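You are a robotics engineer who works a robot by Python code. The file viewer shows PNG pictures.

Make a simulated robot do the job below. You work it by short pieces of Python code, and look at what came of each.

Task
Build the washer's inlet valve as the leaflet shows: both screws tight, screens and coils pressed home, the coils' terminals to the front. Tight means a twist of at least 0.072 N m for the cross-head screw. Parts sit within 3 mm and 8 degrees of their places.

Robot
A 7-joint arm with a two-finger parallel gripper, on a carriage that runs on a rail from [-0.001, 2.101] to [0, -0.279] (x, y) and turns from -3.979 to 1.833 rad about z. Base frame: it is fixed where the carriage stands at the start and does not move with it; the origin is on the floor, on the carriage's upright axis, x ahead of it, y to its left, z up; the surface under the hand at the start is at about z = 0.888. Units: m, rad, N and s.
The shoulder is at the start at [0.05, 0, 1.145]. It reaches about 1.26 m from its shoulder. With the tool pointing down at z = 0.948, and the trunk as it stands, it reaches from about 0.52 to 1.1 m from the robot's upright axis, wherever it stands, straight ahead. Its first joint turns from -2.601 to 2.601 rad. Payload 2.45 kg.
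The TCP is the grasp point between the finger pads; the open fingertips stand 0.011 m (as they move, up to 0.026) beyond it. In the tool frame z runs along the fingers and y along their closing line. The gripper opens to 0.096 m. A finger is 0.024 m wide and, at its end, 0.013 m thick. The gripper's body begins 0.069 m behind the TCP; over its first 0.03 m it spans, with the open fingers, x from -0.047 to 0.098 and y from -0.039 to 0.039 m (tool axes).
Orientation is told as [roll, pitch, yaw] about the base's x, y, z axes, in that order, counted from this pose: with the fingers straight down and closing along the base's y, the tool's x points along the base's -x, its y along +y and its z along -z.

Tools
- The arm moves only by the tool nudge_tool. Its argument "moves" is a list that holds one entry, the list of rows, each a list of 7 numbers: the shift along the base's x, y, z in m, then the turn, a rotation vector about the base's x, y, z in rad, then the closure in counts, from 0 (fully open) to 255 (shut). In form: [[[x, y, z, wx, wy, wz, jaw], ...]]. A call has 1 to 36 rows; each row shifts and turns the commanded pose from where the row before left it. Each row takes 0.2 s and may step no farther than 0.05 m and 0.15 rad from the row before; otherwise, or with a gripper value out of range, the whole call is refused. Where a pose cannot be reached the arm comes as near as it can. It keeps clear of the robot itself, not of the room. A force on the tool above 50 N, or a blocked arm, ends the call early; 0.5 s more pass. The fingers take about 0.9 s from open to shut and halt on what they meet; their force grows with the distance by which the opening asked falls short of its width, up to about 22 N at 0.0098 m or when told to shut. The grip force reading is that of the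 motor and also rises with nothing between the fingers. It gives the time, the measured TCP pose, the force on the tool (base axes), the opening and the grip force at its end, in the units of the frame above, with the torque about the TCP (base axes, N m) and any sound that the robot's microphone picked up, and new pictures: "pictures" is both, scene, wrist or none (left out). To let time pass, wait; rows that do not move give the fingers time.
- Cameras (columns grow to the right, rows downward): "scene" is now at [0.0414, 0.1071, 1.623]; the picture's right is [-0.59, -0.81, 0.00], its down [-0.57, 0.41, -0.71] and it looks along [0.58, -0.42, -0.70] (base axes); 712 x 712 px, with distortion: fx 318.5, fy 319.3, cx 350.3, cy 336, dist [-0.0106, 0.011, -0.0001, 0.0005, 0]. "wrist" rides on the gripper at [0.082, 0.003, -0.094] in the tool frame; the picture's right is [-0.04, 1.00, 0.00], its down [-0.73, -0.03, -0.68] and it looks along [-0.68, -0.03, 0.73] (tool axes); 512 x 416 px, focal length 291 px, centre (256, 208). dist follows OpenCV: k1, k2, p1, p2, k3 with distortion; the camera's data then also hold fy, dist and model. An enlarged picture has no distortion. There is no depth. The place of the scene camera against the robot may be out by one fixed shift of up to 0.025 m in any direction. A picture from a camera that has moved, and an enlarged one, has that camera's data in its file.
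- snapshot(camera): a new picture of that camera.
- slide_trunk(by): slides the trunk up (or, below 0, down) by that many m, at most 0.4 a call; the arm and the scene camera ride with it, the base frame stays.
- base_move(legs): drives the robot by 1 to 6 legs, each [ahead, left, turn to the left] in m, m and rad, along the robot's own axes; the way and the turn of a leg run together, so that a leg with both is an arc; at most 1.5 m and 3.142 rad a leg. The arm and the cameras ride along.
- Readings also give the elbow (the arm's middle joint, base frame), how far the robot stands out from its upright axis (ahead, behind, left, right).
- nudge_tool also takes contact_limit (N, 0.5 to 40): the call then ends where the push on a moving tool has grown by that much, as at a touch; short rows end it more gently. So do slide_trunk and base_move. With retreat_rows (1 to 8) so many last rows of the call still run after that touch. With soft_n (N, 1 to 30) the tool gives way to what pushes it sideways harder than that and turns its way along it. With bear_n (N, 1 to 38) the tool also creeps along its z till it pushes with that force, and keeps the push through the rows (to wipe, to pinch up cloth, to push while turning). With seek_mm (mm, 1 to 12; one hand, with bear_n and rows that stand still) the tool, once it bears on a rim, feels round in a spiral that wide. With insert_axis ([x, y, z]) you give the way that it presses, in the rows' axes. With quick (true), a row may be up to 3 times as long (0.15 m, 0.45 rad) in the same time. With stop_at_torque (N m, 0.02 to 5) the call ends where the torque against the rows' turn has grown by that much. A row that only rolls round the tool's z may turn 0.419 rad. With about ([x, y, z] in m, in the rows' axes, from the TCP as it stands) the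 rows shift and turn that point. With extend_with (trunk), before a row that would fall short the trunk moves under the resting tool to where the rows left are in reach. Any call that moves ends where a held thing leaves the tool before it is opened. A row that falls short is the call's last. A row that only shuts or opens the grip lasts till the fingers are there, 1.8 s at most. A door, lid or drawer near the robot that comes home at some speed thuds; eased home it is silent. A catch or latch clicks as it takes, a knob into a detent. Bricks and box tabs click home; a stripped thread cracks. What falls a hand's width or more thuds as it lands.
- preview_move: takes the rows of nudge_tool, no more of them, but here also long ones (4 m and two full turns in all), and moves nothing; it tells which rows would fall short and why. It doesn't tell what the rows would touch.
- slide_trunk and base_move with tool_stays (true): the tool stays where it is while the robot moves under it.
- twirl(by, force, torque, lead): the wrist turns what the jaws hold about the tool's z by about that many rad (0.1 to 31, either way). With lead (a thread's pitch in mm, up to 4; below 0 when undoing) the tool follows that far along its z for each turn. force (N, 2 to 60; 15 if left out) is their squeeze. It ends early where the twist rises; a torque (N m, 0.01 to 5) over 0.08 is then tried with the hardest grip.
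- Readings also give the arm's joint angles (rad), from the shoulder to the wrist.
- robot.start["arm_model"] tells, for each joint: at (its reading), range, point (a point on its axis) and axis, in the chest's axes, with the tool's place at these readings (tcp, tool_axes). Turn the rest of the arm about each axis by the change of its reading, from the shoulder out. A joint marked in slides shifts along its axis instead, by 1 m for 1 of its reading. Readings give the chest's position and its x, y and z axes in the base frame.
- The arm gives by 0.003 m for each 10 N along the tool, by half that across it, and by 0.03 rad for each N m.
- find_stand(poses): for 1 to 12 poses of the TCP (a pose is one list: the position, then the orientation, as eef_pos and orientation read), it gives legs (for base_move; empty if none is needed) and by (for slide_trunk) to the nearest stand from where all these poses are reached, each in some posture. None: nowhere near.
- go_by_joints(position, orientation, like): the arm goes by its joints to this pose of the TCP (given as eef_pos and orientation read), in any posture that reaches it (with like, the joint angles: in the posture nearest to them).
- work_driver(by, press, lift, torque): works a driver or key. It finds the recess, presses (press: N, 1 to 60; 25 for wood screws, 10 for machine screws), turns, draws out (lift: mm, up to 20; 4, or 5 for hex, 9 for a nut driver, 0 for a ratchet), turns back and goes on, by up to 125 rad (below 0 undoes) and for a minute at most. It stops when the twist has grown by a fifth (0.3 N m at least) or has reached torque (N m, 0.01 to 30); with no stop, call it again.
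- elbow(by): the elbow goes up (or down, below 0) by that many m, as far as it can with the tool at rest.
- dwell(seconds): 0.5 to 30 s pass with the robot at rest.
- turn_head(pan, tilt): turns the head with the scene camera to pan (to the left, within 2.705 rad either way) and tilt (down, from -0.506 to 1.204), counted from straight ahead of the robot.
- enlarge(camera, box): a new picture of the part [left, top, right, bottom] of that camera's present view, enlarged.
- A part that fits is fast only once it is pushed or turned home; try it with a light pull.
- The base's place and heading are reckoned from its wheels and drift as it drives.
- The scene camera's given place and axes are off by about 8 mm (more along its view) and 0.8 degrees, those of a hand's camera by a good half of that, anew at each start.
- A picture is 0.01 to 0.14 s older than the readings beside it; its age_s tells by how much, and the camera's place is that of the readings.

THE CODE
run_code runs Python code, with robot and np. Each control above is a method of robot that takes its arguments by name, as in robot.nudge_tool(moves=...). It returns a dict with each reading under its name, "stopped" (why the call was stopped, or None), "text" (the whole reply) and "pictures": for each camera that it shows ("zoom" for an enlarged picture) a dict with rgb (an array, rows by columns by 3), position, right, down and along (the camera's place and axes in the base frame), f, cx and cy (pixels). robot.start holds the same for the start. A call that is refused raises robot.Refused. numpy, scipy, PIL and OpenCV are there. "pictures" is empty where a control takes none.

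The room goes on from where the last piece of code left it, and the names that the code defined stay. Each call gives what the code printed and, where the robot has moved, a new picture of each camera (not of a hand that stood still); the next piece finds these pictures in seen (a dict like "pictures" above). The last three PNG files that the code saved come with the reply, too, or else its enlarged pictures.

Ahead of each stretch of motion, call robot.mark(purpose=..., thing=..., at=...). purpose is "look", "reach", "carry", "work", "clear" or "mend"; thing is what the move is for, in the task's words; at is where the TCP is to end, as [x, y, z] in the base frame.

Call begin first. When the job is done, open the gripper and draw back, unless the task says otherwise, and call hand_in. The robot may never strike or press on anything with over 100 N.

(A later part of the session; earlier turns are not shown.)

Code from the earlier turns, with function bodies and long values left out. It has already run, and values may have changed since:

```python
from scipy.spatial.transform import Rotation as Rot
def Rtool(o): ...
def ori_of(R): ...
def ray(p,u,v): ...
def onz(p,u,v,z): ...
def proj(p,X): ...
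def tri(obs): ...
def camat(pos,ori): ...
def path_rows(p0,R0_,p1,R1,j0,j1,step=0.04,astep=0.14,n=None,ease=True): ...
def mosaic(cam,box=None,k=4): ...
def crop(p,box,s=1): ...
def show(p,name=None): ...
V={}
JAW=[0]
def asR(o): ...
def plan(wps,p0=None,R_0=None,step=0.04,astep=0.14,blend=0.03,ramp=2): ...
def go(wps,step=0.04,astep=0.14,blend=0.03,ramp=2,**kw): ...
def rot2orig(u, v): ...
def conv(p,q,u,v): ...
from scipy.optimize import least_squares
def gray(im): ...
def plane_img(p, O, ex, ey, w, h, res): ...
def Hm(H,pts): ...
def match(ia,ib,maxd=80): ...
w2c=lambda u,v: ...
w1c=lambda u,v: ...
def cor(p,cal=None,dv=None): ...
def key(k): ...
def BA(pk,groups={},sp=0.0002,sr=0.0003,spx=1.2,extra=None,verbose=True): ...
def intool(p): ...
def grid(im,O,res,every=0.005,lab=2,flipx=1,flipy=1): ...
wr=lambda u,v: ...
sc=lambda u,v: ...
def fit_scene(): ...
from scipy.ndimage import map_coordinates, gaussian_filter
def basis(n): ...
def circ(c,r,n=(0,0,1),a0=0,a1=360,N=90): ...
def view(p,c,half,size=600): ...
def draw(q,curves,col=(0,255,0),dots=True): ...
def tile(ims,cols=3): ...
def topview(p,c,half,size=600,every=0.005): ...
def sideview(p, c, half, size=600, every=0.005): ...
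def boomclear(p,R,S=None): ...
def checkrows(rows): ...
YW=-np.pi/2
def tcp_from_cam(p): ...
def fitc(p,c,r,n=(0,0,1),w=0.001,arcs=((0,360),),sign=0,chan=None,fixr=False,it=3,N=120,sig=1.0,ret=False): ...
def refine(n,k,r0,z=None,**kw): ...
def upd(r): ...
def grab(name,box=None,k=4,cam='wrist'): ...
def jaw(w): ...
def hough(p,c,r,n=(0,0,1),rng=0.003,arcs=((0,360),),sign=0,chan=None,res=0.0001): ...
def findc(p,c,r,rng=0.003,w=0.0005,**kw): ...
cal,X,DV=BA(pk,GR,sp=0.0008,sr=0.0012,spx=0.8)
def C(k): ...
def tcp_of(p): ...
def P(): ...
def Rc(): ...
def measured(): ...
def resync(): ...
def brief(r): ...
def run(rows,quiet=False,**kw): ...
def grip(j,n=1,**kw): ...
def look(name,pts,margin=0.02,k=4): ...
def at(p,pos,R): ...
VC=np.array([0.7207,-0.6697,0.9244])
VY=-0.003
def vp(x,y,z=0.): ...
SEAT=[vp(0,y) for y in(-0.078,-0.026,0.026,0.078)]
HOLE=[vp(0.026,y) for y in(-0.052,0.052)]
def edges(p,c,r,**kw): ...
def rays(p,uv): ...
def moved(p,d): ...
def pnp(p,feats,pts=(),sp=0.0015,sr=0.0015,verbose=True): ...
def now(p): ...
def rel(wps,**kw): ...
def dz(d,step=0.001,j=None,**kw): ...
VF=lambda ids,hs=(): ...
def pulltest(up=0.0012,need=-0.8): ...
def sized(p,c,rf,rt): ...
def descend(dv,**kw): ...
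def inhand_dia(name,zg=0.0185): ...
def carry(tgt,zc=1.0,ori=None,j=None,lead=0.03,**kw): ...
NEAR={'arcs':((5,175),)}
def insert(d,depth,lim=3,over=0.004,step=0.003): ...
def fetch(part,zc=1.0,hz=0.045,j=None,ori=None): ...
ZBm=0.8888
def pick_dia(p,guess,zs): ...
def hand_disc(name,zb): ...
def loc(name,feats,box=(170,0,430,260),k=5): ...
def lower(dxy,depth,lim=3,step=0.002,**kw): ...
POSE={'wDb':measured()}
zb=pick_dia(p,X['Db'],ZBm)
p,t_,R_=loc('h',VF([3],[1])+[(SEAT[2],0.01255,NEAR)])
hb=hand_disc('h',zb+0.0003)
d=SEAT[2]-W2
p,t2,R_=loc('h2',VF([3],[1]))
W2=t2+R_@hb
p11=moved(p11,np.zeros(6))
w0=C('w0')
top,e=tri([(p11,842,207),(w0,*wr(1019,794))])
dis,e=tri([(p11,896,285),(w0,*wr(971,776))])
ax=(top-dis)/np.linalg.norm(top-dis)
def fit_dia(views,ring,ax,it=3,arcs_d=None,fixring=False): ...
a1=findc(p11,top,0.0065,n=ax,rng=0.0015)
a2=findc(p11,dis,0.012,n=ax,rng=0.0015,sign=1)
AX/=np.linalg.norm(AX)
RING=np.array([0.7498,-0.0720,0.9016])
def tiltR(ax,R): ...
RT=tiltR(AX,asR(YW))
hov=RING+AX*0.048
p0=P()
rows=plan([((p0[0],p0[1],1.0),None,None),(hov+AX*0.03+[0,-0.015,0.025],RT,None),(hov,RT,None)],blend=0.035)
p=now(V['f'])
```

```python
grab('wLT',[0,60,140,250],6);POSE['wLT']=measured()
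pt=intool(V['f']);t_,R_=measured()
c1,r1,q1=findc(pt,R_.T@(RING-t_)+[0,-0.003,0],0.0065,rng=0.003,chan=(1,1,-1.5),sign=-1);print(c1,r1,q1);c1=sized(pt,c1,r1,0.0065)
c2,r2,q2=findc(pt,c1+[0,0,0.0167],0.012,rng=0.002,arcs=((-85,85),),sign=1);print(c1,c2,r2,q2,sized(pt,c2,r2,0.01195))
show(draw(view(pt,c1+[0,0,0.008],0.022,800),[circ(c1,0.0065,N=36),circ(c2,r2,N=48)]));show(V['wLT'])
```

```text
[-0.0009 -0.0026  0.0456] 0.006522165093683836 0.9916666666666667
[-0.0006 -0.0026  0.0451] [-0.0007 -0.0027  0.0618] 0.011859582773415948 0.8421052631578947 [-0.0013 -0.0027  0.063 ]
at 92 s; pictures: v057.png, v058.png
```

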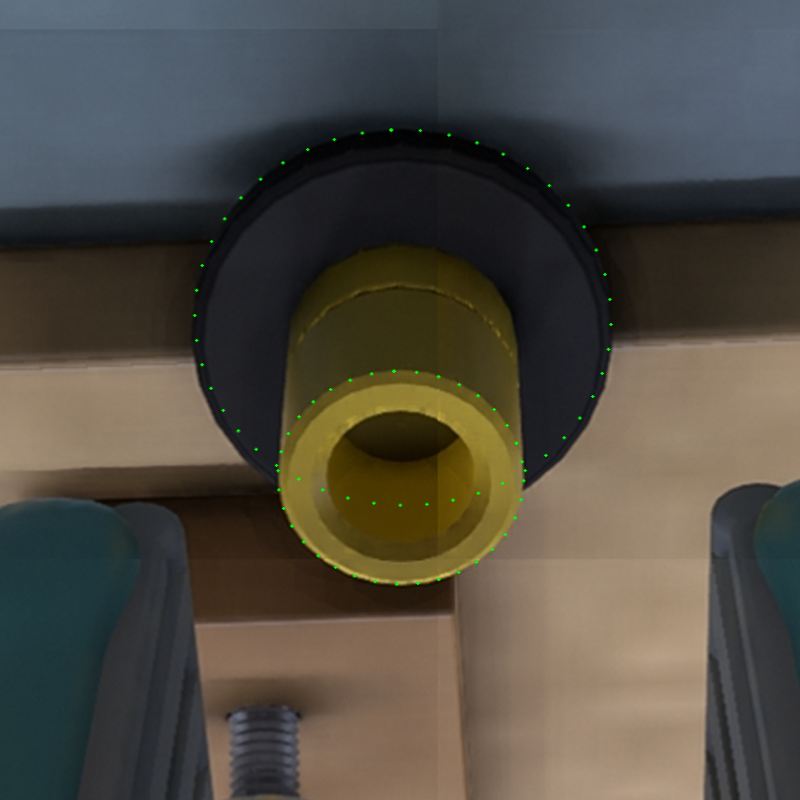

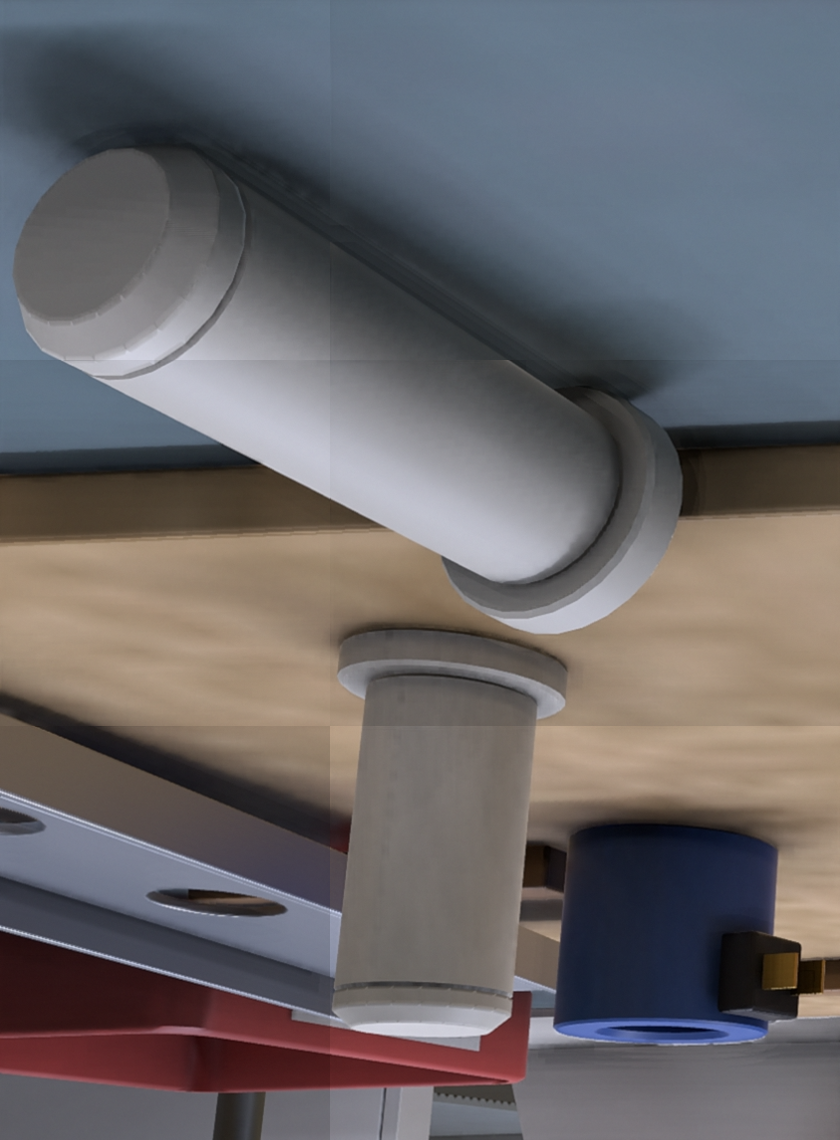

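```python
dv=R_@np.array([-0.0009,-0.0029,0.0255]);side=R_@np.array([-0.0009,-0.0029,0.008])
r=rel([(side,),(dv,)],step=0.01,blend=0.004,ramp=1)
grab('g0',[200,100,320,220],6);pt=intool(V['g0'])
c1,r1,q1=findc(pt,[0,0,0.0201],0.0065,rng=0.003,chan=(1,1,-1.5),sign=-1);c1s=sized(pt,c1,r1,0.0065)
c2,r2,q2=findc(pt,c1+[0,0,0.0167],0.012,rng=0.002,arcs=((-85,85),),sign=1);print(c1,r1,q1,c1s,c2,r2,q2,sized(pt,c2,r2,0.01193))
assert q1>0.7 and abs(c1[1])<0.002
grip(255)
robot.mark(purpose='carry',thing='diaphragm',at=[*SEAT[3][:2],0.954])
p0=P();tg=SEAT[3]+[0,0.0025,0.052]
r=go([(p0+AX*0.025,None,None),((p0[0],p0[1]-0.03,0.995),None,None),((tg[0],tg[1],1.005),YW,None),(tg,YW,None)],blend=0.03)
p,t_,R_=loc('h',[(SEAT[3],0.01255,NEAR),(HOLE[1],0.00264,{})],box=(150,0,430,300))
pt=intool(V['h'])
c1,r1,q1=findc(pt,[0,0,0.0201],0.0065,rng=0.003,chan=(1,1,-1.5),arcs=((-60,60),(120,240)),sign=-1)
c2,r2,q2=findc(pt,c1+[0,0,0.0167],0.012,rng=0.002,arcs=((-45,45),),sign=1,fixr=True);print(c1,r1,q1,c2,q2)
show(p)
```

```text
t 93.5 cmd [ 0.7467 -0.0593  0.9201] meas-cmd mm [ 0.3 -0.4 -1.5] mrad [4.  2.9 2.9] F [0.1, -0.5, -0.8] T [0.02, 0.0, 0.01] open 0.0237 grip 0.2 stopped None
[0.0005 0.0003 0.0201] 0.0065126038766173035 0.8333333333333334 [0.0007 0.0003 0.0199] [0.0007 0.0002 0.0368] 0.011570511960992215 0.9122807017543859 [-0.0019  0.0001  0.0409]
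t 94.3 cmd [ 0.7467 -0.0593  0.9201] meas-cmd mm [ 0.4 -0.2 -1.5] mrad [4.  2.9 2.9] F [-0.3, -0.2, -0.1] T [-0.01, 0.02, -0.02] open 0.0124 grip 22.0 stopped None
   mean force: [-0.04, 0.33, 0.22]
t 98.6 cmd [ 0.7209 -0.5892  0.9764] meas-cmd mm [-0.2 -1.2 -1.2] mrad [2.8 2.6 3.9] F [0.6, 0.4, -0.4] T [-0.01, 0.01, 0.0] open 0.0124 grip 21.7 stopped None
  pnp [ 0.55 -0.06 -1.75  0.16  0.12 -2.88 -0.18 -0.18] sd [0.29 0.25 0.37 1.48 1.48 1.8 ] cost 18.1
[0.0005 0.0003 0.0201] 0.006357019237408539 0.725 [0.     0.0005 0.0368] 1.0
at 99 s; pictures: scene, wrist, v059.png
```

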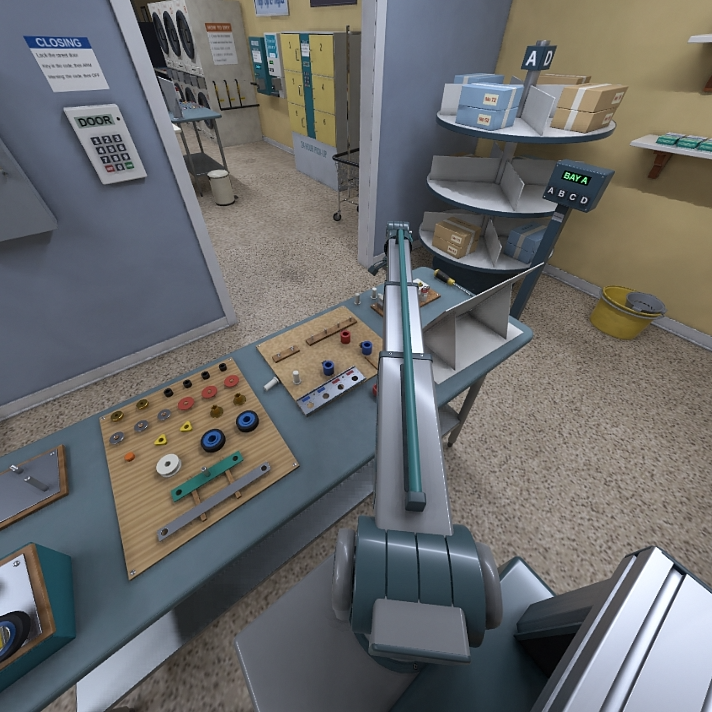

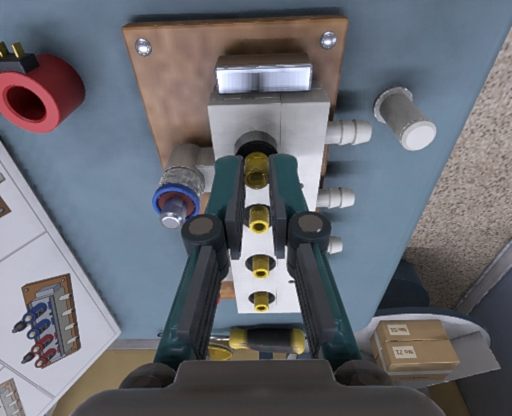

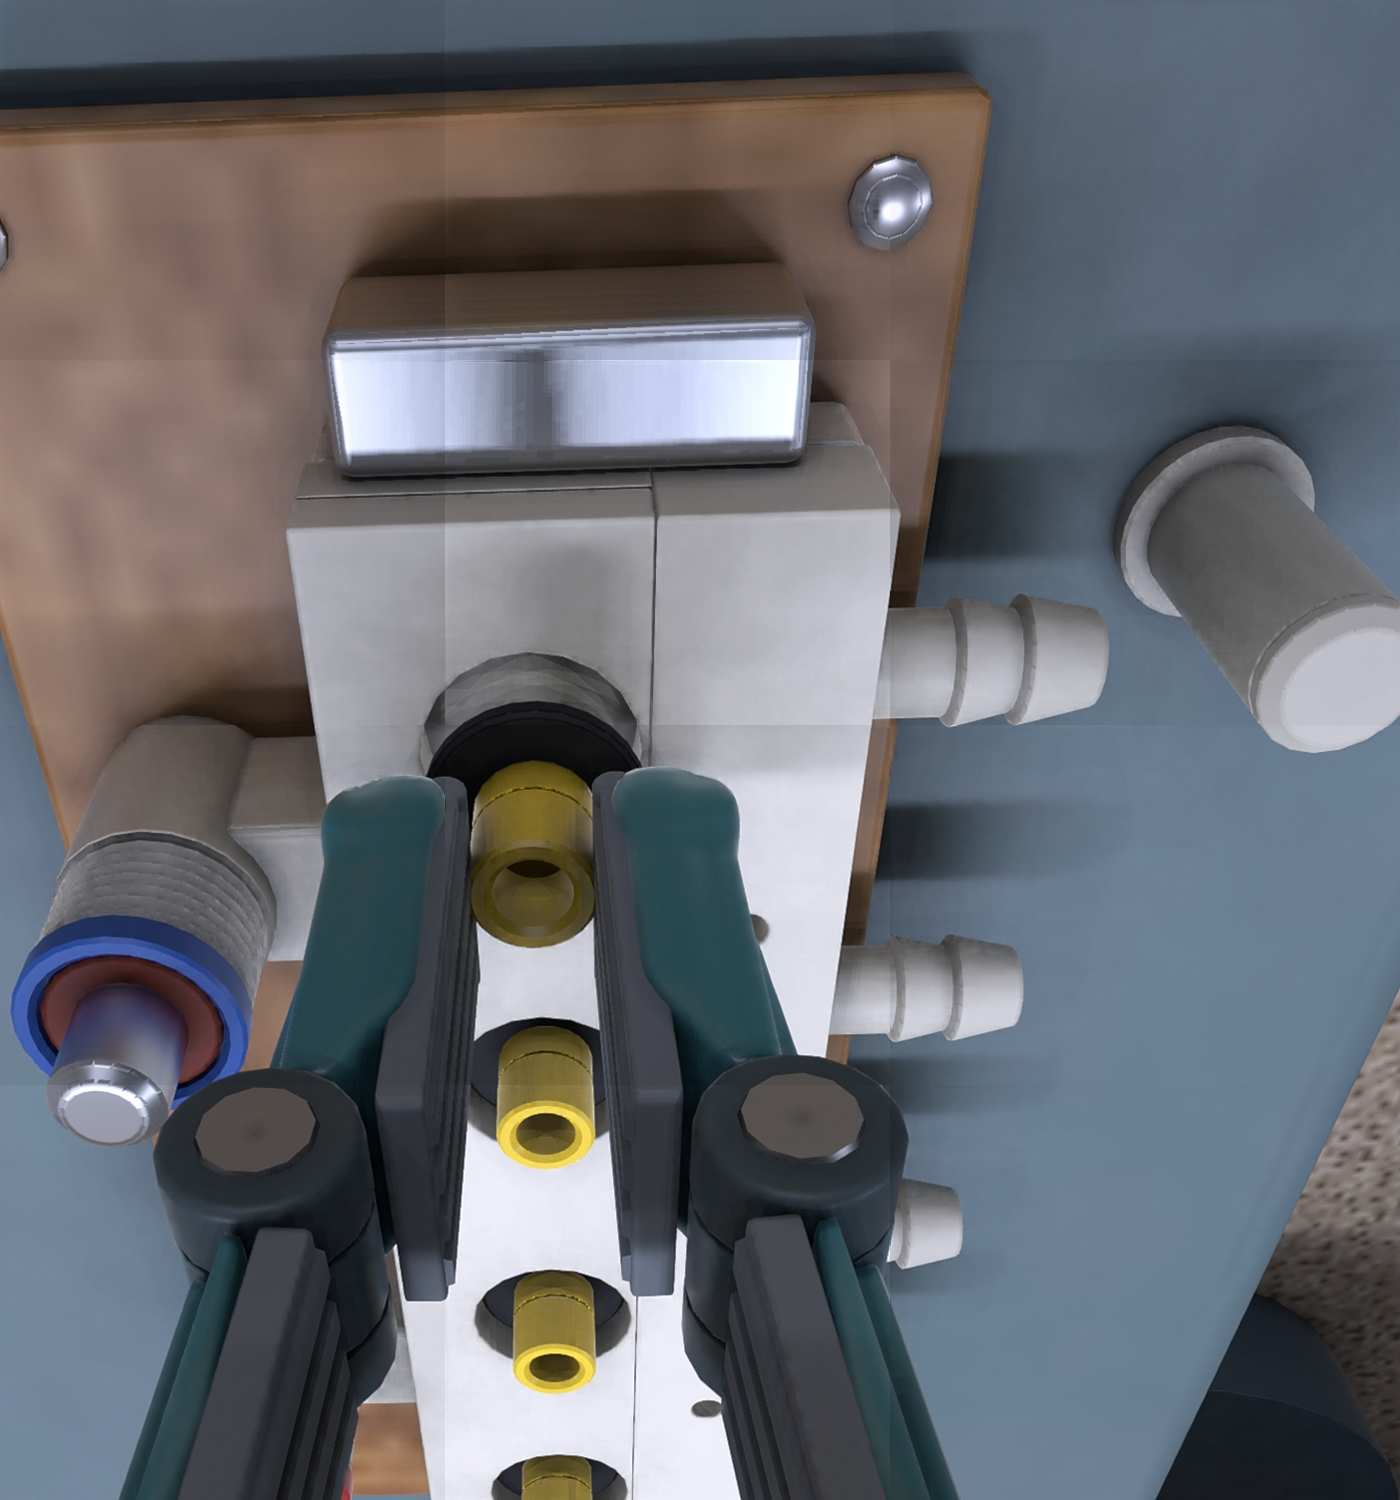

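```python
def line_edges(p,A,B,w=0.0015,N=40,sign=0,dark=False):
    A=np.array(A);B=np.array(B);e=(B-A)/np.linalg.norm(B-A);n=np.cross([0,0,1],e);n/=np.linalg.norm(n)
    s=np.linspace(-w,w,81);Pw=np.linspace(A,B,N)[:,None,:]+s[None,:,None]*n
    uv=proj(p,Pw.reshape(-1,3));im=p['rgb'].astype(np.float32).mean(2);H_,W_=im.shape
    ins=((uv[:,0]>1)&(uv[:,0]<W_-3)&(uv[:,1]>1)&(uv[:,1]<H_-3)).reshape(N,81).all(1)
    prof=map_coordinates(im,[uv[:,1],uv[:,0]],order=1,mode='nearest').reshape(N,81)
    pxs=np.median(np.linalg.norm(np.diff(uv.reshape(N,81,2),axis=1),axis=2));sg=max(1.0/pxs,0.8)
    g=gaussian_filter(prof,(0,sg),order=(0,2),mode='nearest') if dark else gaussian_filter(prof,(0,sg),order=(0,1),mode='nearest')
    if not dark: g=np.abs(g) if sign==0 else sign*g
    j=np.clip(g.argmax(1),1,79);i=np.arange(N);y0,y1,y2=g[i,j-1],g[i,j],g[i,j+1]
    o=s[j]+np.clip(0.5*(y0-y2)/(y0-2*y1+y2-1e-9),-1,1)*(s[1]-s[0]);ok=ins&(j>2)&(j<78)
    if ok.sum()<8: return None
    best=None;I=i[ok]
    for a in I[::2]:
        for b in I[::2]:
            if b-a>5:
                m=ok&(np.abs(o-(o[a]+(o[b]-o[a])*(i-a)/(b-a)))<0.00006)
                if abs(o[b]-o[a])/(b-a)*N<0.02*np.linalg.norm(B-A) and (best is None or m.sum()>best.sum()): best=m
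    if best is None or best.sum()<0.3*N: return None
    E=np.linspace(A,B,N)[best]+o[best,None]*n;return E,proj(p,E)
def tov(E): return Rot.from_rotvec([0,0,-VY]).apply(E-VC)
pp=pnp(at(V['w13'],*[np.array([0.6725,-0.6172,0.9886]),Rtool([-0.0012,-0.0001,-1.5639])]),VF([2,3],[0,1]))
for nm,A,B,kw in [('back',(-0.024,0.06),(-0.024,0.1),{}),('front',(0.038,-0.02),(0.038,0.1),{}),('seam',(0.0135,-0.02),(0.0135,0.1),{'dark':True}),('end',(-0.02,0.105),(0.035,0.105),{})]:
    o=line_edges(pp,vp(*A),vp(*B),**kw);print(nm,None if o is None else (len(o[0]),(tov(o[0])[[0,-1]]*1e3).round(2).tolist()))
```

```text
pnp [-0.01  0.08 -0.13 -0.47 -0.45 -0.01  0.01  0.01 -0.    0.04] sd [0.2  0.08 0.2  0.74 1.18 0.33] cost 5.1
back (37, [[-23.68, 60.0, 0.0], [-23.92, 100.0, 0.0]])
front (32, [[38.04, -20.0, 0.0], [37.99, 75.38, 0.0]])
seam (40, [[13.51, -20.0, 0.0], [13.53, 100.0, 0.0]])
end (36, [[-20.0, 104.91, 0.0], [29.36, 104.95, 0.0]])
at 99 s; pictures: none, as the robot has not moved
```

```python
def pnp(p,feats,lines=(),sp=0.0015,sr=0.0015,verbose=True):
    obs=[];lo=[]
    for c,r,kw in feats:
        c_,r_,q_,uv=edges(p,c,r,**kw)
        if q_>0.7: obs.append((c,r,uv))
        elif verbose: print('  skipped',c,round(q_,2))
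    for A,B,kw in lines:
        o=line_edges(p,A,B,**kw)
        if o is not None: lo.append((np.array(A),np.cross([0,0,1],(B-A)/np.linalg.norm(B-A)),o[1]))
        elif verbose: print('  skipped line',A)
    def res(x):
        q=moved(p,x[:6]*1e-3);out=[x[:3]*1e-3/sp,x[3:6]*1e-3/(sr*np.array([1,1,2]))]
        for i,(c,r,uv) in enumerate(obs):
            d=rays(q,uv);E=q['position']+d*((c[2]-q['position'][2])/d[:,2])[:,None]
            out.append((np.linalg.norm(E-c,axis=1)-r-x[6+i]*1e-3)/0.00004/np.sqrt(len(uv)/4));out.append([x[6+i]/0.04])
        for A,n,uv in lo:
            d=rays(q,uv);E=q['position']+d*((A[2]-q['position'][2])/d[:,2])[:,None]
            out.append(((E-A)@n)/0.00007/np.sqrt(len(uv)/2))
        return np.concatenate(out)
    s=least_squares(res,np.zeros(6+len(obs)),loss='soft_l1');q=moved(p,s.x[:6]*1e-3)
    if verbose: print('  pnp',s.x.round(2),'sd',np.sqrt(np.diag(np.linalg.inv(s.jac.T@s.jac))[:6]).round(2),'cost',round(s.cost,1),len(obs),len(lo))
    return q
def VL(y0):
    """body edges seen from +y with the hand over y0 (valve frame)"""
    L=[];y1=min(0.103,y0+0.07)
    L.append((vp(-0.0238,y0+0.004),vp(-0.0238,y1),{'w':0.002}))
    L.append((vp(0.038,max(-0.103,y0-0.04)),vp(0.038,y1),{'w':0.002}))
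    L.append((vp(0.0135,y0+0.004),vp(0.0135,y1),{'dark':True,'w':0.002}))
    if y0>0.03: L.append((vp(-0.022,0.105),vp(0.036,0.105),{'w':0.002}))
    return L
SY=[-0.078,-0.026,0.026,0.078]
def loc(name,feats,lines=(),box=(170,0,430,300),k=5):
    grab(name,list(box),k);p=pnp(now(V[name]),feats,lines);t_,R_=tcp_of(p);return p,t_,R_
p=pnp(now(V['h']),[(SEAT[3],0.01255,NEAR),(HOLE[0],0.00264,{})],VL(SY[3]));t_,R_=tcp_of(p)
hb=hand_disc('h',0.0373);W2=t_+R_@hb;d=SEAT[3]-W2;print(t_,d*1e3)
r=rel([([d[0],d[1],d[2]*0.5],),([d[0],d[1],d[2]+0.002],)],step=0.005,blend=0.002,ramp=0)
p,t2,R_=loc('h2',[(HOLE[0],0.00264,{})],VL(SY[3]));W2=t2+R_@hb;d=SEAT[3]-W2;print('moved',(t2-t_)*1e3,'left',d*1e3)
show(draw(view(p,SEAT[3]+[0,0,0.005],0.03,900),[circ(W2,0.012,N=48),circ(SEAT[3],0.01255,N=48)]))
```

```text
pnp [ 0.06  0.66 -1.05 -0.93 -0.65  2.44 -0.06  0.  ] sd [0.23 0.08 0.2  0.76 1.53 0.27] cost 10.0 2 4
disc in hand [-0.0542  0.5349 36.9   ] 1.0
[ 0.7211 -0.5898  0.9742] [ -0.6115  -1.892  -12.5164]
t 99.5 cmd [ 0.7203 -0.5911  0.9659] meas-cmd mm [-0.4 -0.3 -0.1] mrad [3.2 3.4 4.4] F [-0.4, -0.5, 0.6] T [-0.01, 0.0, 0.02] open 0.0124 grip 21.4 stopped None
  pnp [-0.2   0.14 -1.92 -1.86 -0.39  2.4  -0.06] sd [0.22 0.09 0.21 0.81 1.49 0.31] cost 5.5 1 4
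moved [ -1.1232  -1.5638 -10.1656] left [ 0.5507 -0.308  -2.3503]
at 100 s; pictures: scene, wrist, v060.png
```

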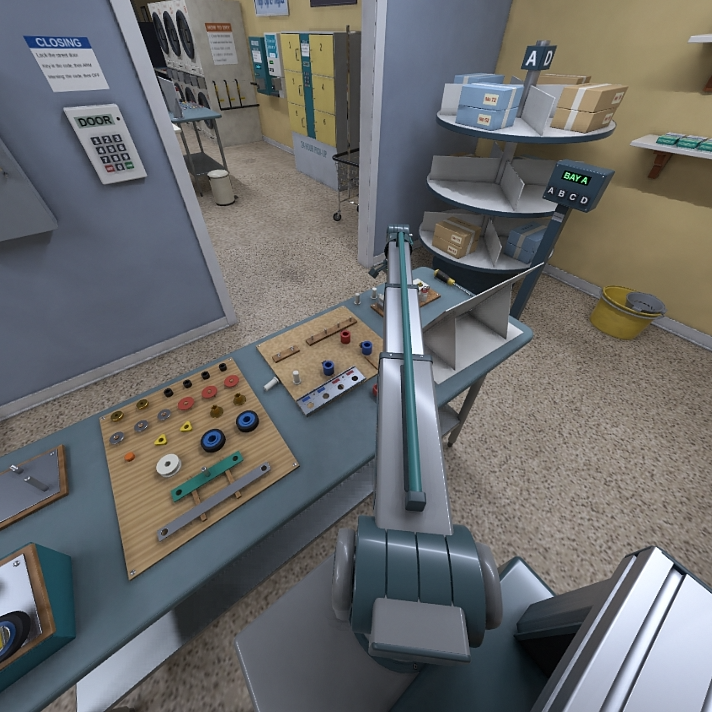

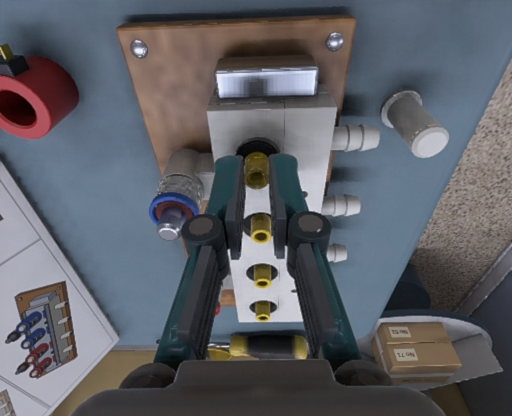

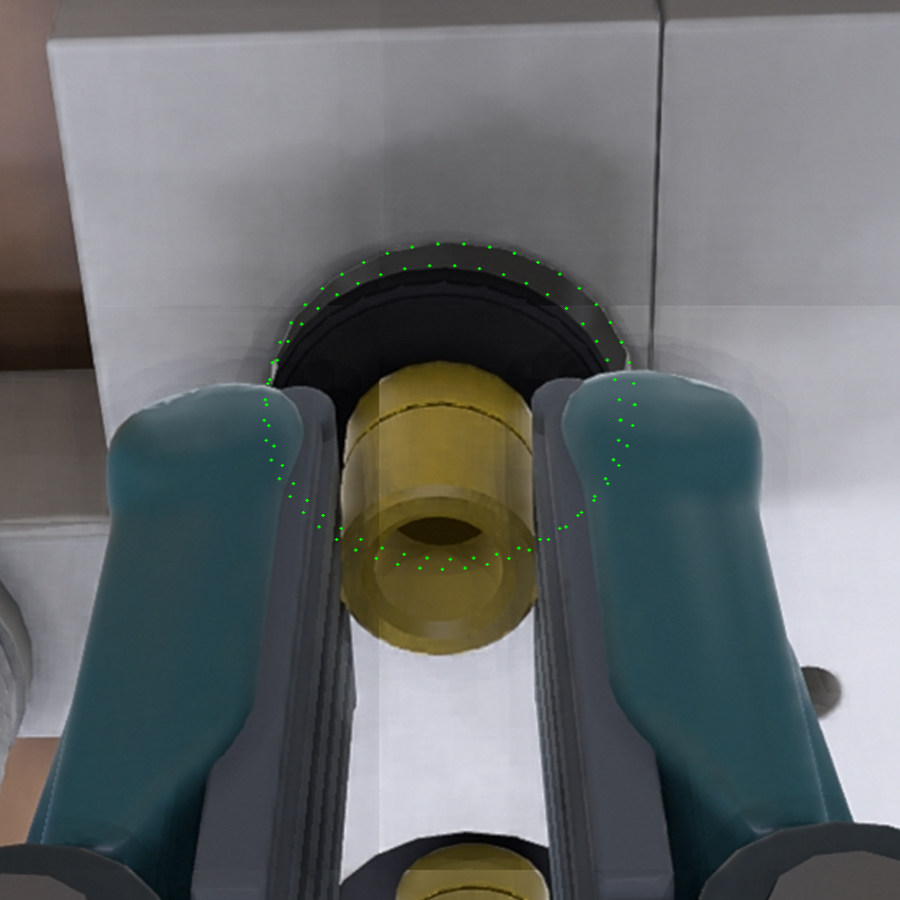

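```python
r=run([[0.00065,-0.0004,-0.0005,0,0,0,255]]+[[0,0,-0.0022,0,0,0,255]]*6,contact_limit=3)
p,t2,R_=loc('h2',[(HOLE[0],0.00264,{})],VL(SY[3]));W2=t2+R_@hb;d=SEAT[3]-W2;print('left',d*1e3)
show(view(p,SEAT[3]+[0,0,0.005],0.03,600))
```

```text
t 101.5 cmd [ 0.7205 -0.5912  0.9563] meas-cmd mm [0. 0. 0.] mrad [0. 0. 0.] F [-0.4, 1.1, 1.1] T [0.02, 0.01, 0.0] open 0.0124 grip 21.8 stopped stopped in row 7: the force on the tool changed by as much as was asked; the commanded pose now lies on the row's line, as far along as the tool got
   stopped in row 7: the force on the tool changed by as much as was asked; the commanded pose now lies on the row's line, as far along as the tool got
  pnp [ 0.35  0.   -1.27 -2.27 -0.52  1.46 -0.16] sd [0.21 0.08 0.2  0.77 1.54 0.3 ] cost 10.0 1 4
left [-0.4874 -0.2322  6.5222]
at 101 s; pictures: scene, wrist, v061.png
```

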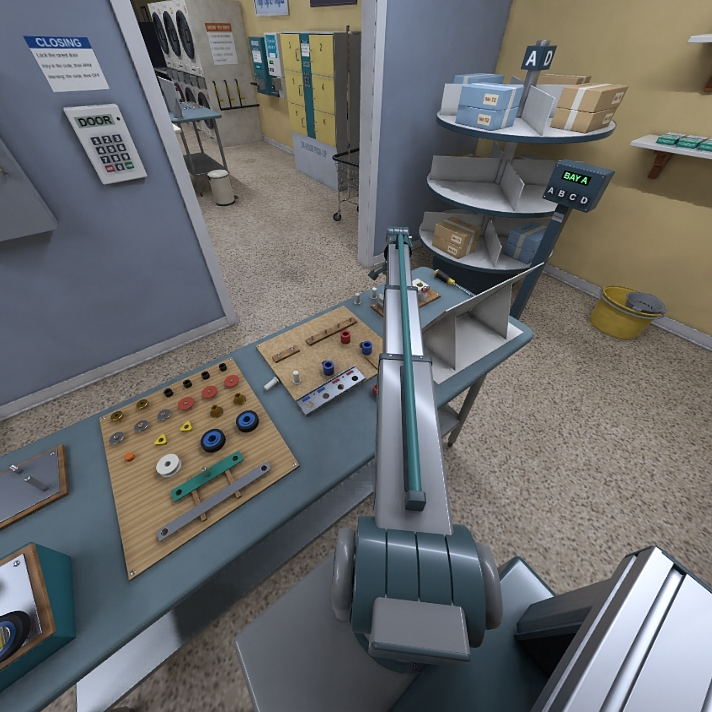

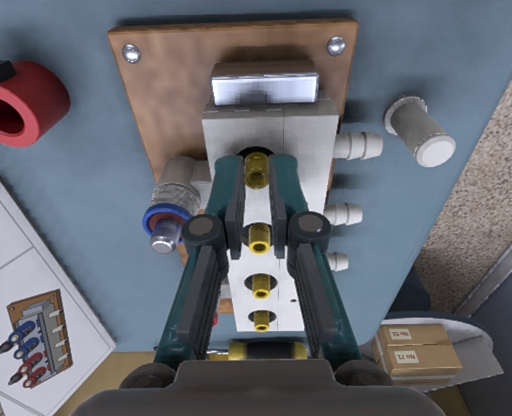

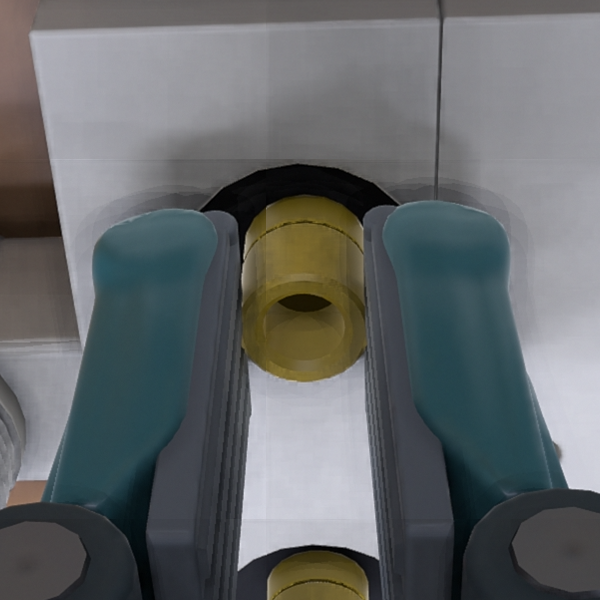

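```python
robot.mark(purpose='clear',thing='diaphragm',at=[*SEAT[3][:2],0.99])
grip(jaw(0.022))
PL=[np.array([0.7355,y,0.918]) for y in(-0.4137,-0.3602,-0.306,-0.2518)]
robot.mark(purpose='reach',thing='plunger',at=[*PL[0][:2],0.933])
r=fetch(PL[0],0.995,0.04,j=jaw(0.018))
grab('f',[150,0,370,260],6);p=now(V['f']);print(measured()[0])
grab('s6',[360,270,450,340],6,cam='scene')
show(p);show(crop(V['s6'],[0,0,540,420],2))
```

```text
t 102.2 cmd [ 0.7205 -0.5912  0.9563] meas-cmd mm [-0.  0. -0.] mrad [0.  0.1 0. ] F [0.9, 0.2, -0.8] T [-0.02, 0.02, -0.02] open 0.0216 grip 0.1 stopped None
   mean force: [0.02, -0.09, 0.04]
t 104.6 cmd [ 0.7355 -0.4137  0.958 ] meas-cmd mm [-0.7 -0.  -0.4] mrad [0.9 1.7 3.1] F [0.3, 0.1, -0.4] T [0.03, 0.02, 0.01] open 0.0189 grip 0.1 stopped None
[ 0.7348 -0.4137  0.9576]
at 105 s; pictures: scene, wrist, v062.png, v063.png
```

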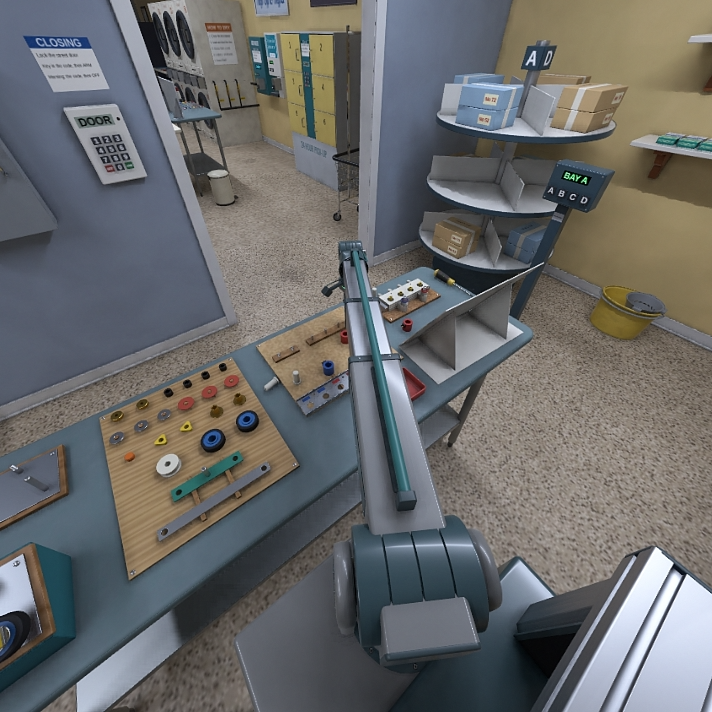

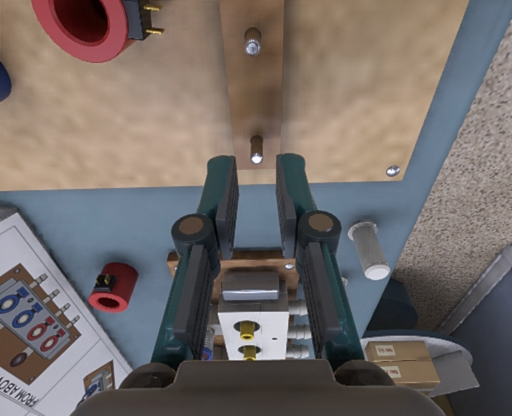

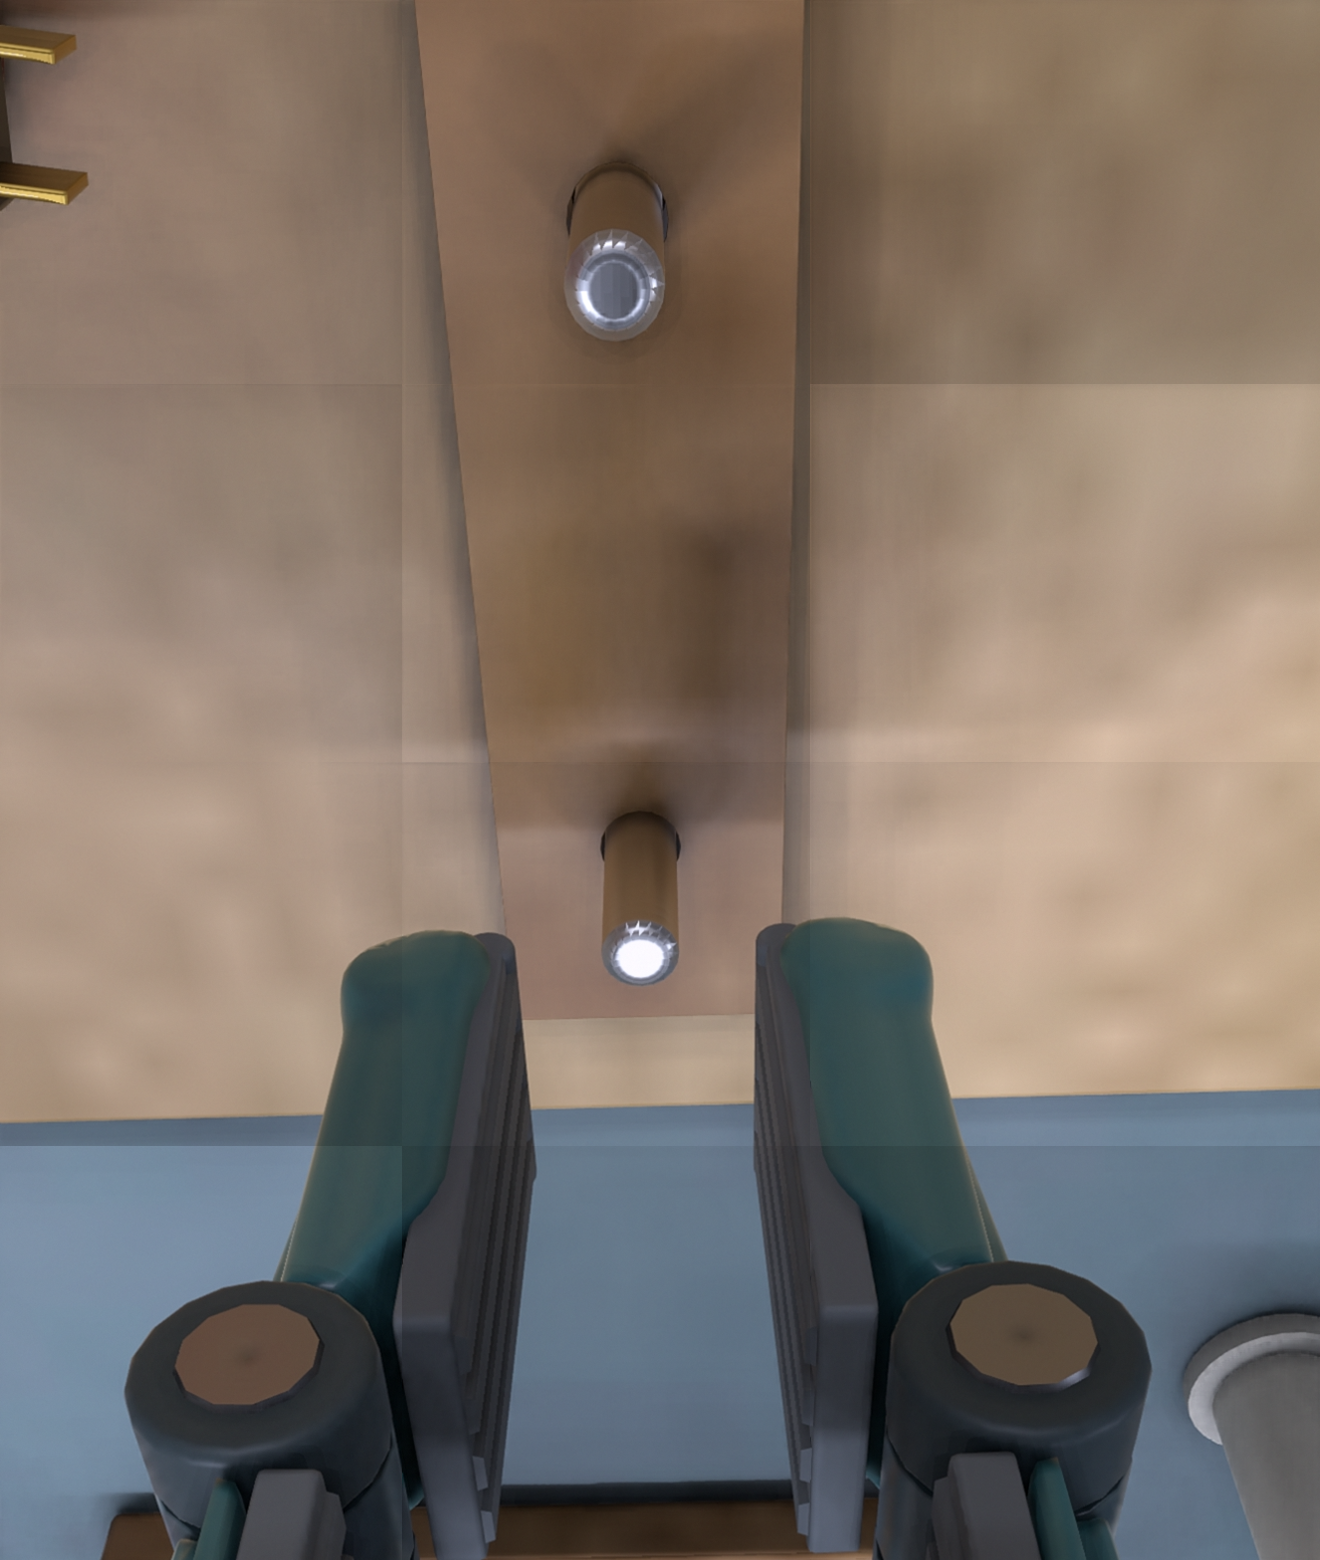

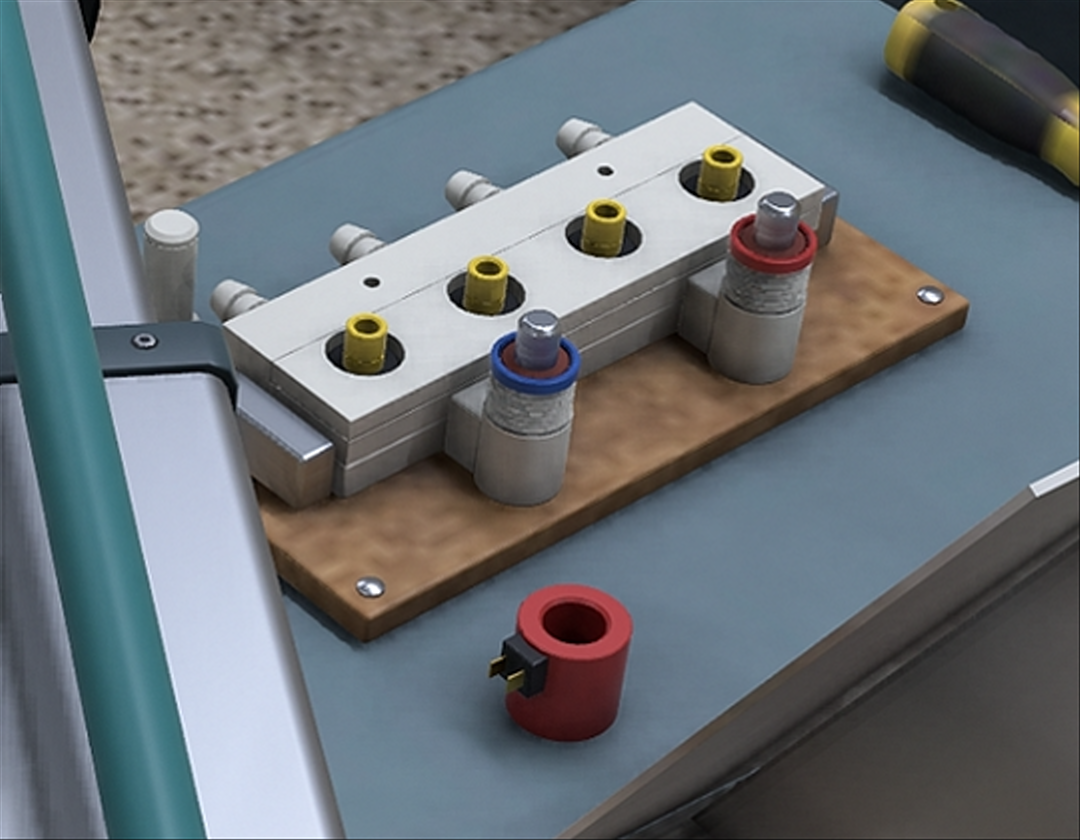

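```python
ZS=ZBm+0.009
for nm,ut,uf in [('p1',(640,957),(641,848)),('p2',(613,289),(618,215))]:
    F=onz(p,*uf,ZS);b=findc(p,F,0.004,rng=0.0008,arcs=((0,180),),sign=1);print(nm,'foot',b)
    o,d=ray(p,*ut);tt=((b[0]-o)[1])/d[1];T=o+tt*d;print(' top if upright',T,findc(p,T,0.0021,rng=0.0005,sign=-1),findc(p,T-[0,0,0.0012],0.0035,rng=0.0005,arcs=((170,370),)))
    if nm=='p1': T1=T
print(onz(p,500,900,ZS),onz(p,784,900,ZS),onz(p,640,1017,ZS))
```

```text
p1 foot (array([ 0.735 , -0.4151,  0.8978]), np.float64(0.003924267206775881), 1.0)
 top if upright [ 0.735  -0.4151  0.9175] (array([ 0.735 , -0.4152,  0.9175]), np.float64(0.002065612708476339), 0.975) (array([ 0.7347, -0.4149,  0.9163]), np.float64(0.0031777533413032974), 0.8208955223880597)
p2 foot (array([ 0.7353, -0.3609,  0.8978]), np.float64(0.0039025791315909415), 0.8833333333333333)
 top if upright [ 0.7353 -0.3609  0.9182] (array([ 0.7353, -0.361 ,  0.9182]), np.float64(0.0020103660173649406), 0.875) (array([ 0.7353, -0.3609,  0.917 ]), np.float64(0.0034955603061846787), 1.0)
[ 0.7207 -0.4205  0.8978] [ 0.7492 -0.4216  0.8978] [ 0.7342 -0.4352  0.8978]
at 105 s; pictures: none, as the robot has not moved
```

```python
ZP=0.9178
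def pick_pl(p,guess):
    b=findc(p,[guess[0],guess[1],ZS],0.0039,rng=0.004,arcs=((0,180),),sign=1)
    a=findc(p,[b[0][0],b[0][1],ZP],0.00207,rng=0.001,sign=-1);print(a,b);assert b[2]>0.6
    dv=np.r_[b[0][:2],ZP+0.016]-measured()[0]+[-0.0003,0,0];descend(dv)
    q=now(look('g0',[measured()[0]-[0,0,0.026]],0.016,6));t_,R_=tcp_of(q)
    b=findc(q,[t_[0],t_[1],ZS],0.0039,rng=0.003,arcs=((0,180),),sign=1);ft=R_.T@(b[0]-t_);print('foot at grasp',ft*1e3,b[1:])
    a=findc(q,[b[0][0],b[0][1],ZP],0.00207,rng=0.001,sign=-1);tp=R_.T@(a[0]-t_);print('top at grasp',tp*1e3,a[1:]);assert b[2]>0.6
    grip(255);return ft,tp
ft,tp=pick_pl(p,T1)
robot.mark(purpose='carry',thing='plunger',at=[*SEAT[0][:2],0.967])
def carry(tgt,zc=1.0,ori=None,j=None,up=0.0,**kw):
    p0=P();tgt=np.array(tgt,float);ori=YW if ori is None else ori
    rows=plan([((p0[0],p0[1],max(zc-0.01,p0[2]+0.005)),None,None),((tgt[0],tgt[1],max(zc,tgt[2]+0.005)),ori,j),(tgt,ori,j)],blend=0.035,**kw)
    if up: rows=[[0,0,up*0.4,0,0,0,JAW[0]],[0,0,up*0.6,0,0,0,JAW[0]]]+plan([((p0[0],p0[1],max(zc-0.01,p0[2]+up+0.005)),None,None),((tgt[0],tgt[1],max(zc,tgt[2]+0.005)),ori,j),(tgt,ori,j)],p0=p0+[0,0,up],blend=0.035,**kw)
    cl=checkrows(rows);assert cl[0]>0,cl
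    return run(rows)
HUBZ=0.9344
r=carry([SEAT[0][0],SEAT[0][1]+0.0025,HUBZ+0.044+0.016],zc=1.015,up=0.012)
p,t_,R_=loc('h',VF([],[0])+[(SEAT[0],0.01255,NEAR)],VL(SY[0]),box=(170,0,400,230),k=6);print(t_)
show(view(p,SEAT[0]+[0,0,0.028],0.028,1000))
```

```text
(array([ 0.735 , -0.415 ,  0.9178]), np.float64(0.002061378117421526), 0.975) (array([ 0.735 , -0.4151,  0.8978]), np.float64(0.003924267316004837), 1.0)
t 105.5 cmd [ 0.7354 -0.4151  0.9342] meas-cmd mm [-0.1 -0.4  0.2] mrad [1.  1.4 4.1] F [0.3, -1.1, 0.4] T [-0.02, 0.0, 0.02] open 0.0189 grip 0.0 stopped None
foot at grasp [ 0.2749  0.6537 36.5592] (np.float64(0.003950897317792218), 0.9833333333333333)
top at grasp [ 0.3414  0.642  16.5593] (np.float64(0.0020164753604015313), 0.95)
t 106.3 cmd [ 0.7354 -0.4151  0.9342] meas-cmd mm [ 0.3  0.3 -0.6] mrad [1.  0.8 1.5] F [-0.1, 0.1, -0.1] T [-0.02, -0.01, -0.01] open 0.007 grip 21.7 stopped None
   mean force: [0.04, -0.11, 0.42]
t 109.8 cmd [ 0.7205 -0.7452  0.9944] meas-cmd mm [-0.1 -0.6  0.2] mrad [-0.9  0.2 -0.1] F [-0.1, -0.1, -0.1] T [-0.04, 0.04, 0.03] open 0.007 grip 21.2 stopped None
  pnp [-0.72  0.12 -1.4  -0.24 -0.44  1.41  0.05 -0.07] sd [0.27 0.25 0.17 1.47 1.51 0.86] cost 8.8 2 3
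[ 0.7198 -0.7457  0.9932]
at 110 s; pictures: scene, wrist, v064.png
```

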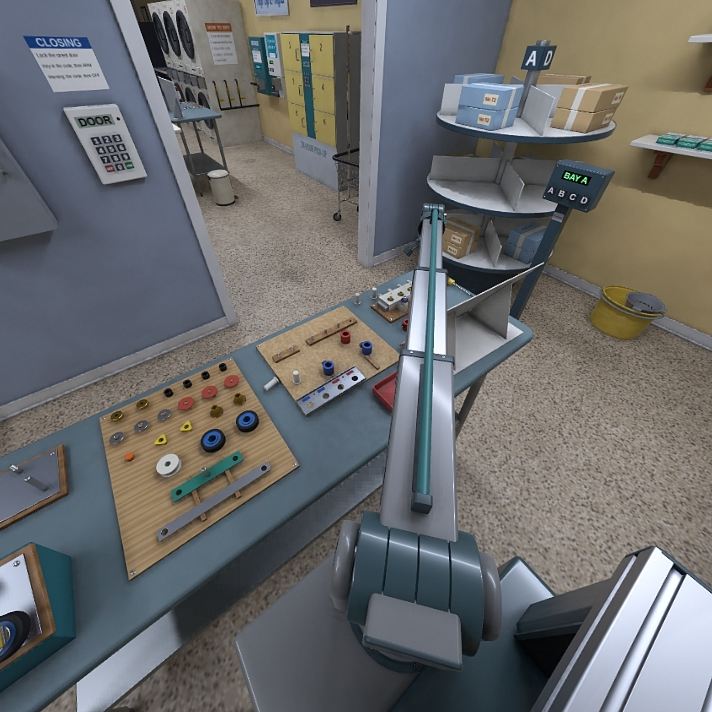

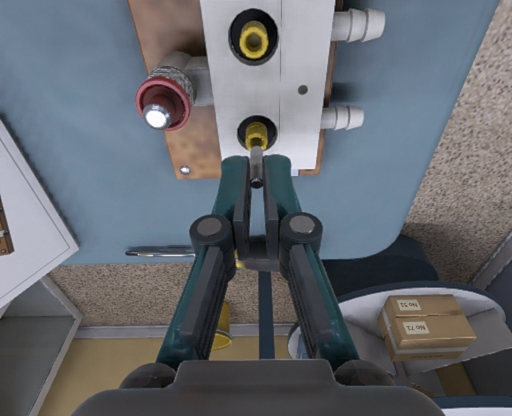

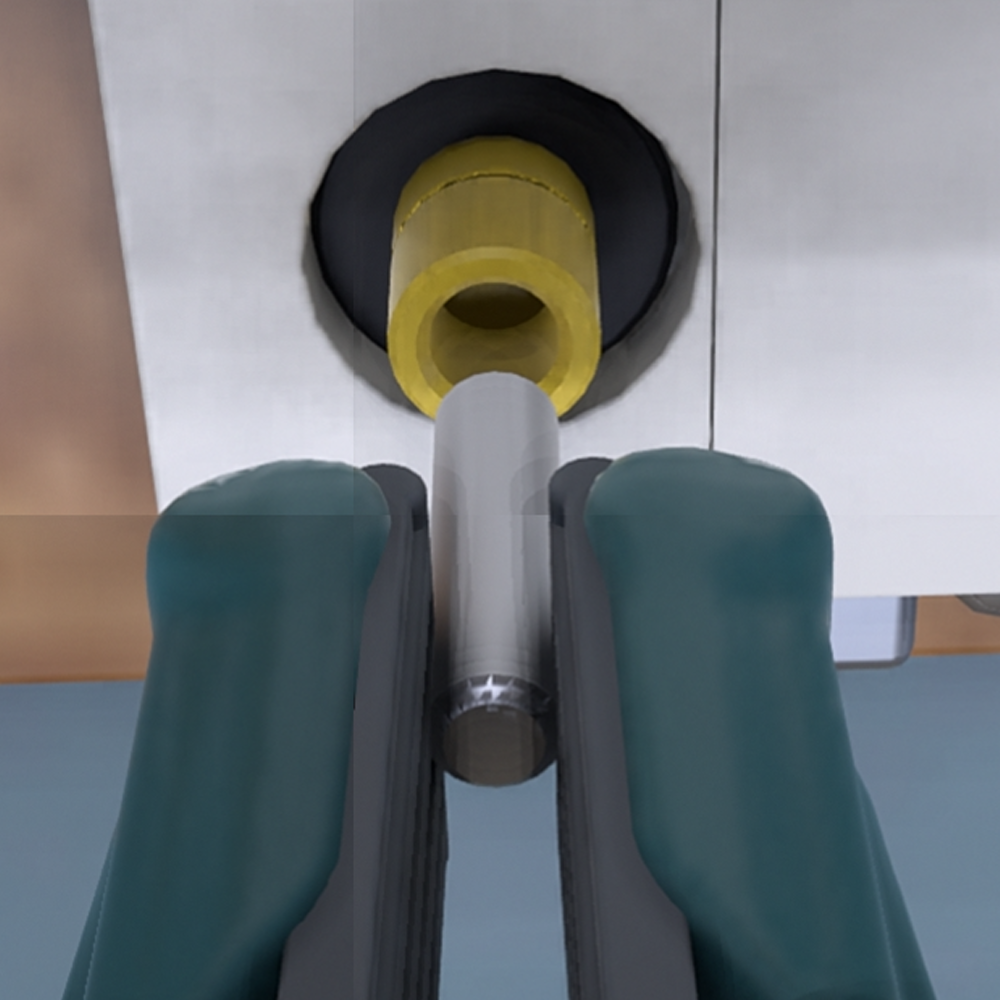

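```python
def hand_pl(name,ft):
    pt=intool(V[name]);z=ft[2]+0.0085
    c,r_,q=findc(pt,[ft[0],0.0004,z],0.0035,rng=0.002,arcs=((-70,70),),fixr=True,chan=(-0.5,-0.5,1.5),sign=-1)
    o=pt['position'];k=(ft[0]-o[0])/(c[0]-o[0]);c2=o+k*(c-o);print('end',c*1e3,q,'on axis',c2*1e3,'below strip',(c2[2]-ft[2])*1e3);return c2
def hub(p,i):
    a=findc(p,SEAT[i]+[0,0,0.0093],0.0065,rng=0.0012,chan=(1,1,-1.5),sign=-1,arcs=((-30,50),(130,210)),fixr=False)
    b=findc(p,[a[0][0],a[0][1],SEAT[i][2]+0.0093],0.0065,rng=0.0012,arcs=((-30,210),),w=0.0003,fixr=True)
    print('hub',(a[0]-SEAT[i])*1e3,round(a[1]*1e3,2),round(a[2],2),(b[0]-SEAT[i])*1e3,round(b[2],2));return a[0]
he=hand_pl('h',ft);hc=hub(p,0);W2=t_+R_@he;d=hc+[0,0,0.0007]-W2;print(d*1e3)
show(draw(view(p,SEAT[0]+[0,0,0.02],0.018,900),[circ(hc,0.0065,N=36),circ(W2,0.0035,N=24)]))
```

```text
end [ 0.3382  0.3907 45.0592] 1.0 on axis [ 0.2749  0.388  45.1634] below strip 8.60416883022009
hub [-0.4899 -0.6639  9.3   ] 6.52 1.0 [-0.4884 -0.728   9.3   ] 0.93
[ -0.2403  -2.8964 -13.6815]
at 110 s; pictures: v065.png
```

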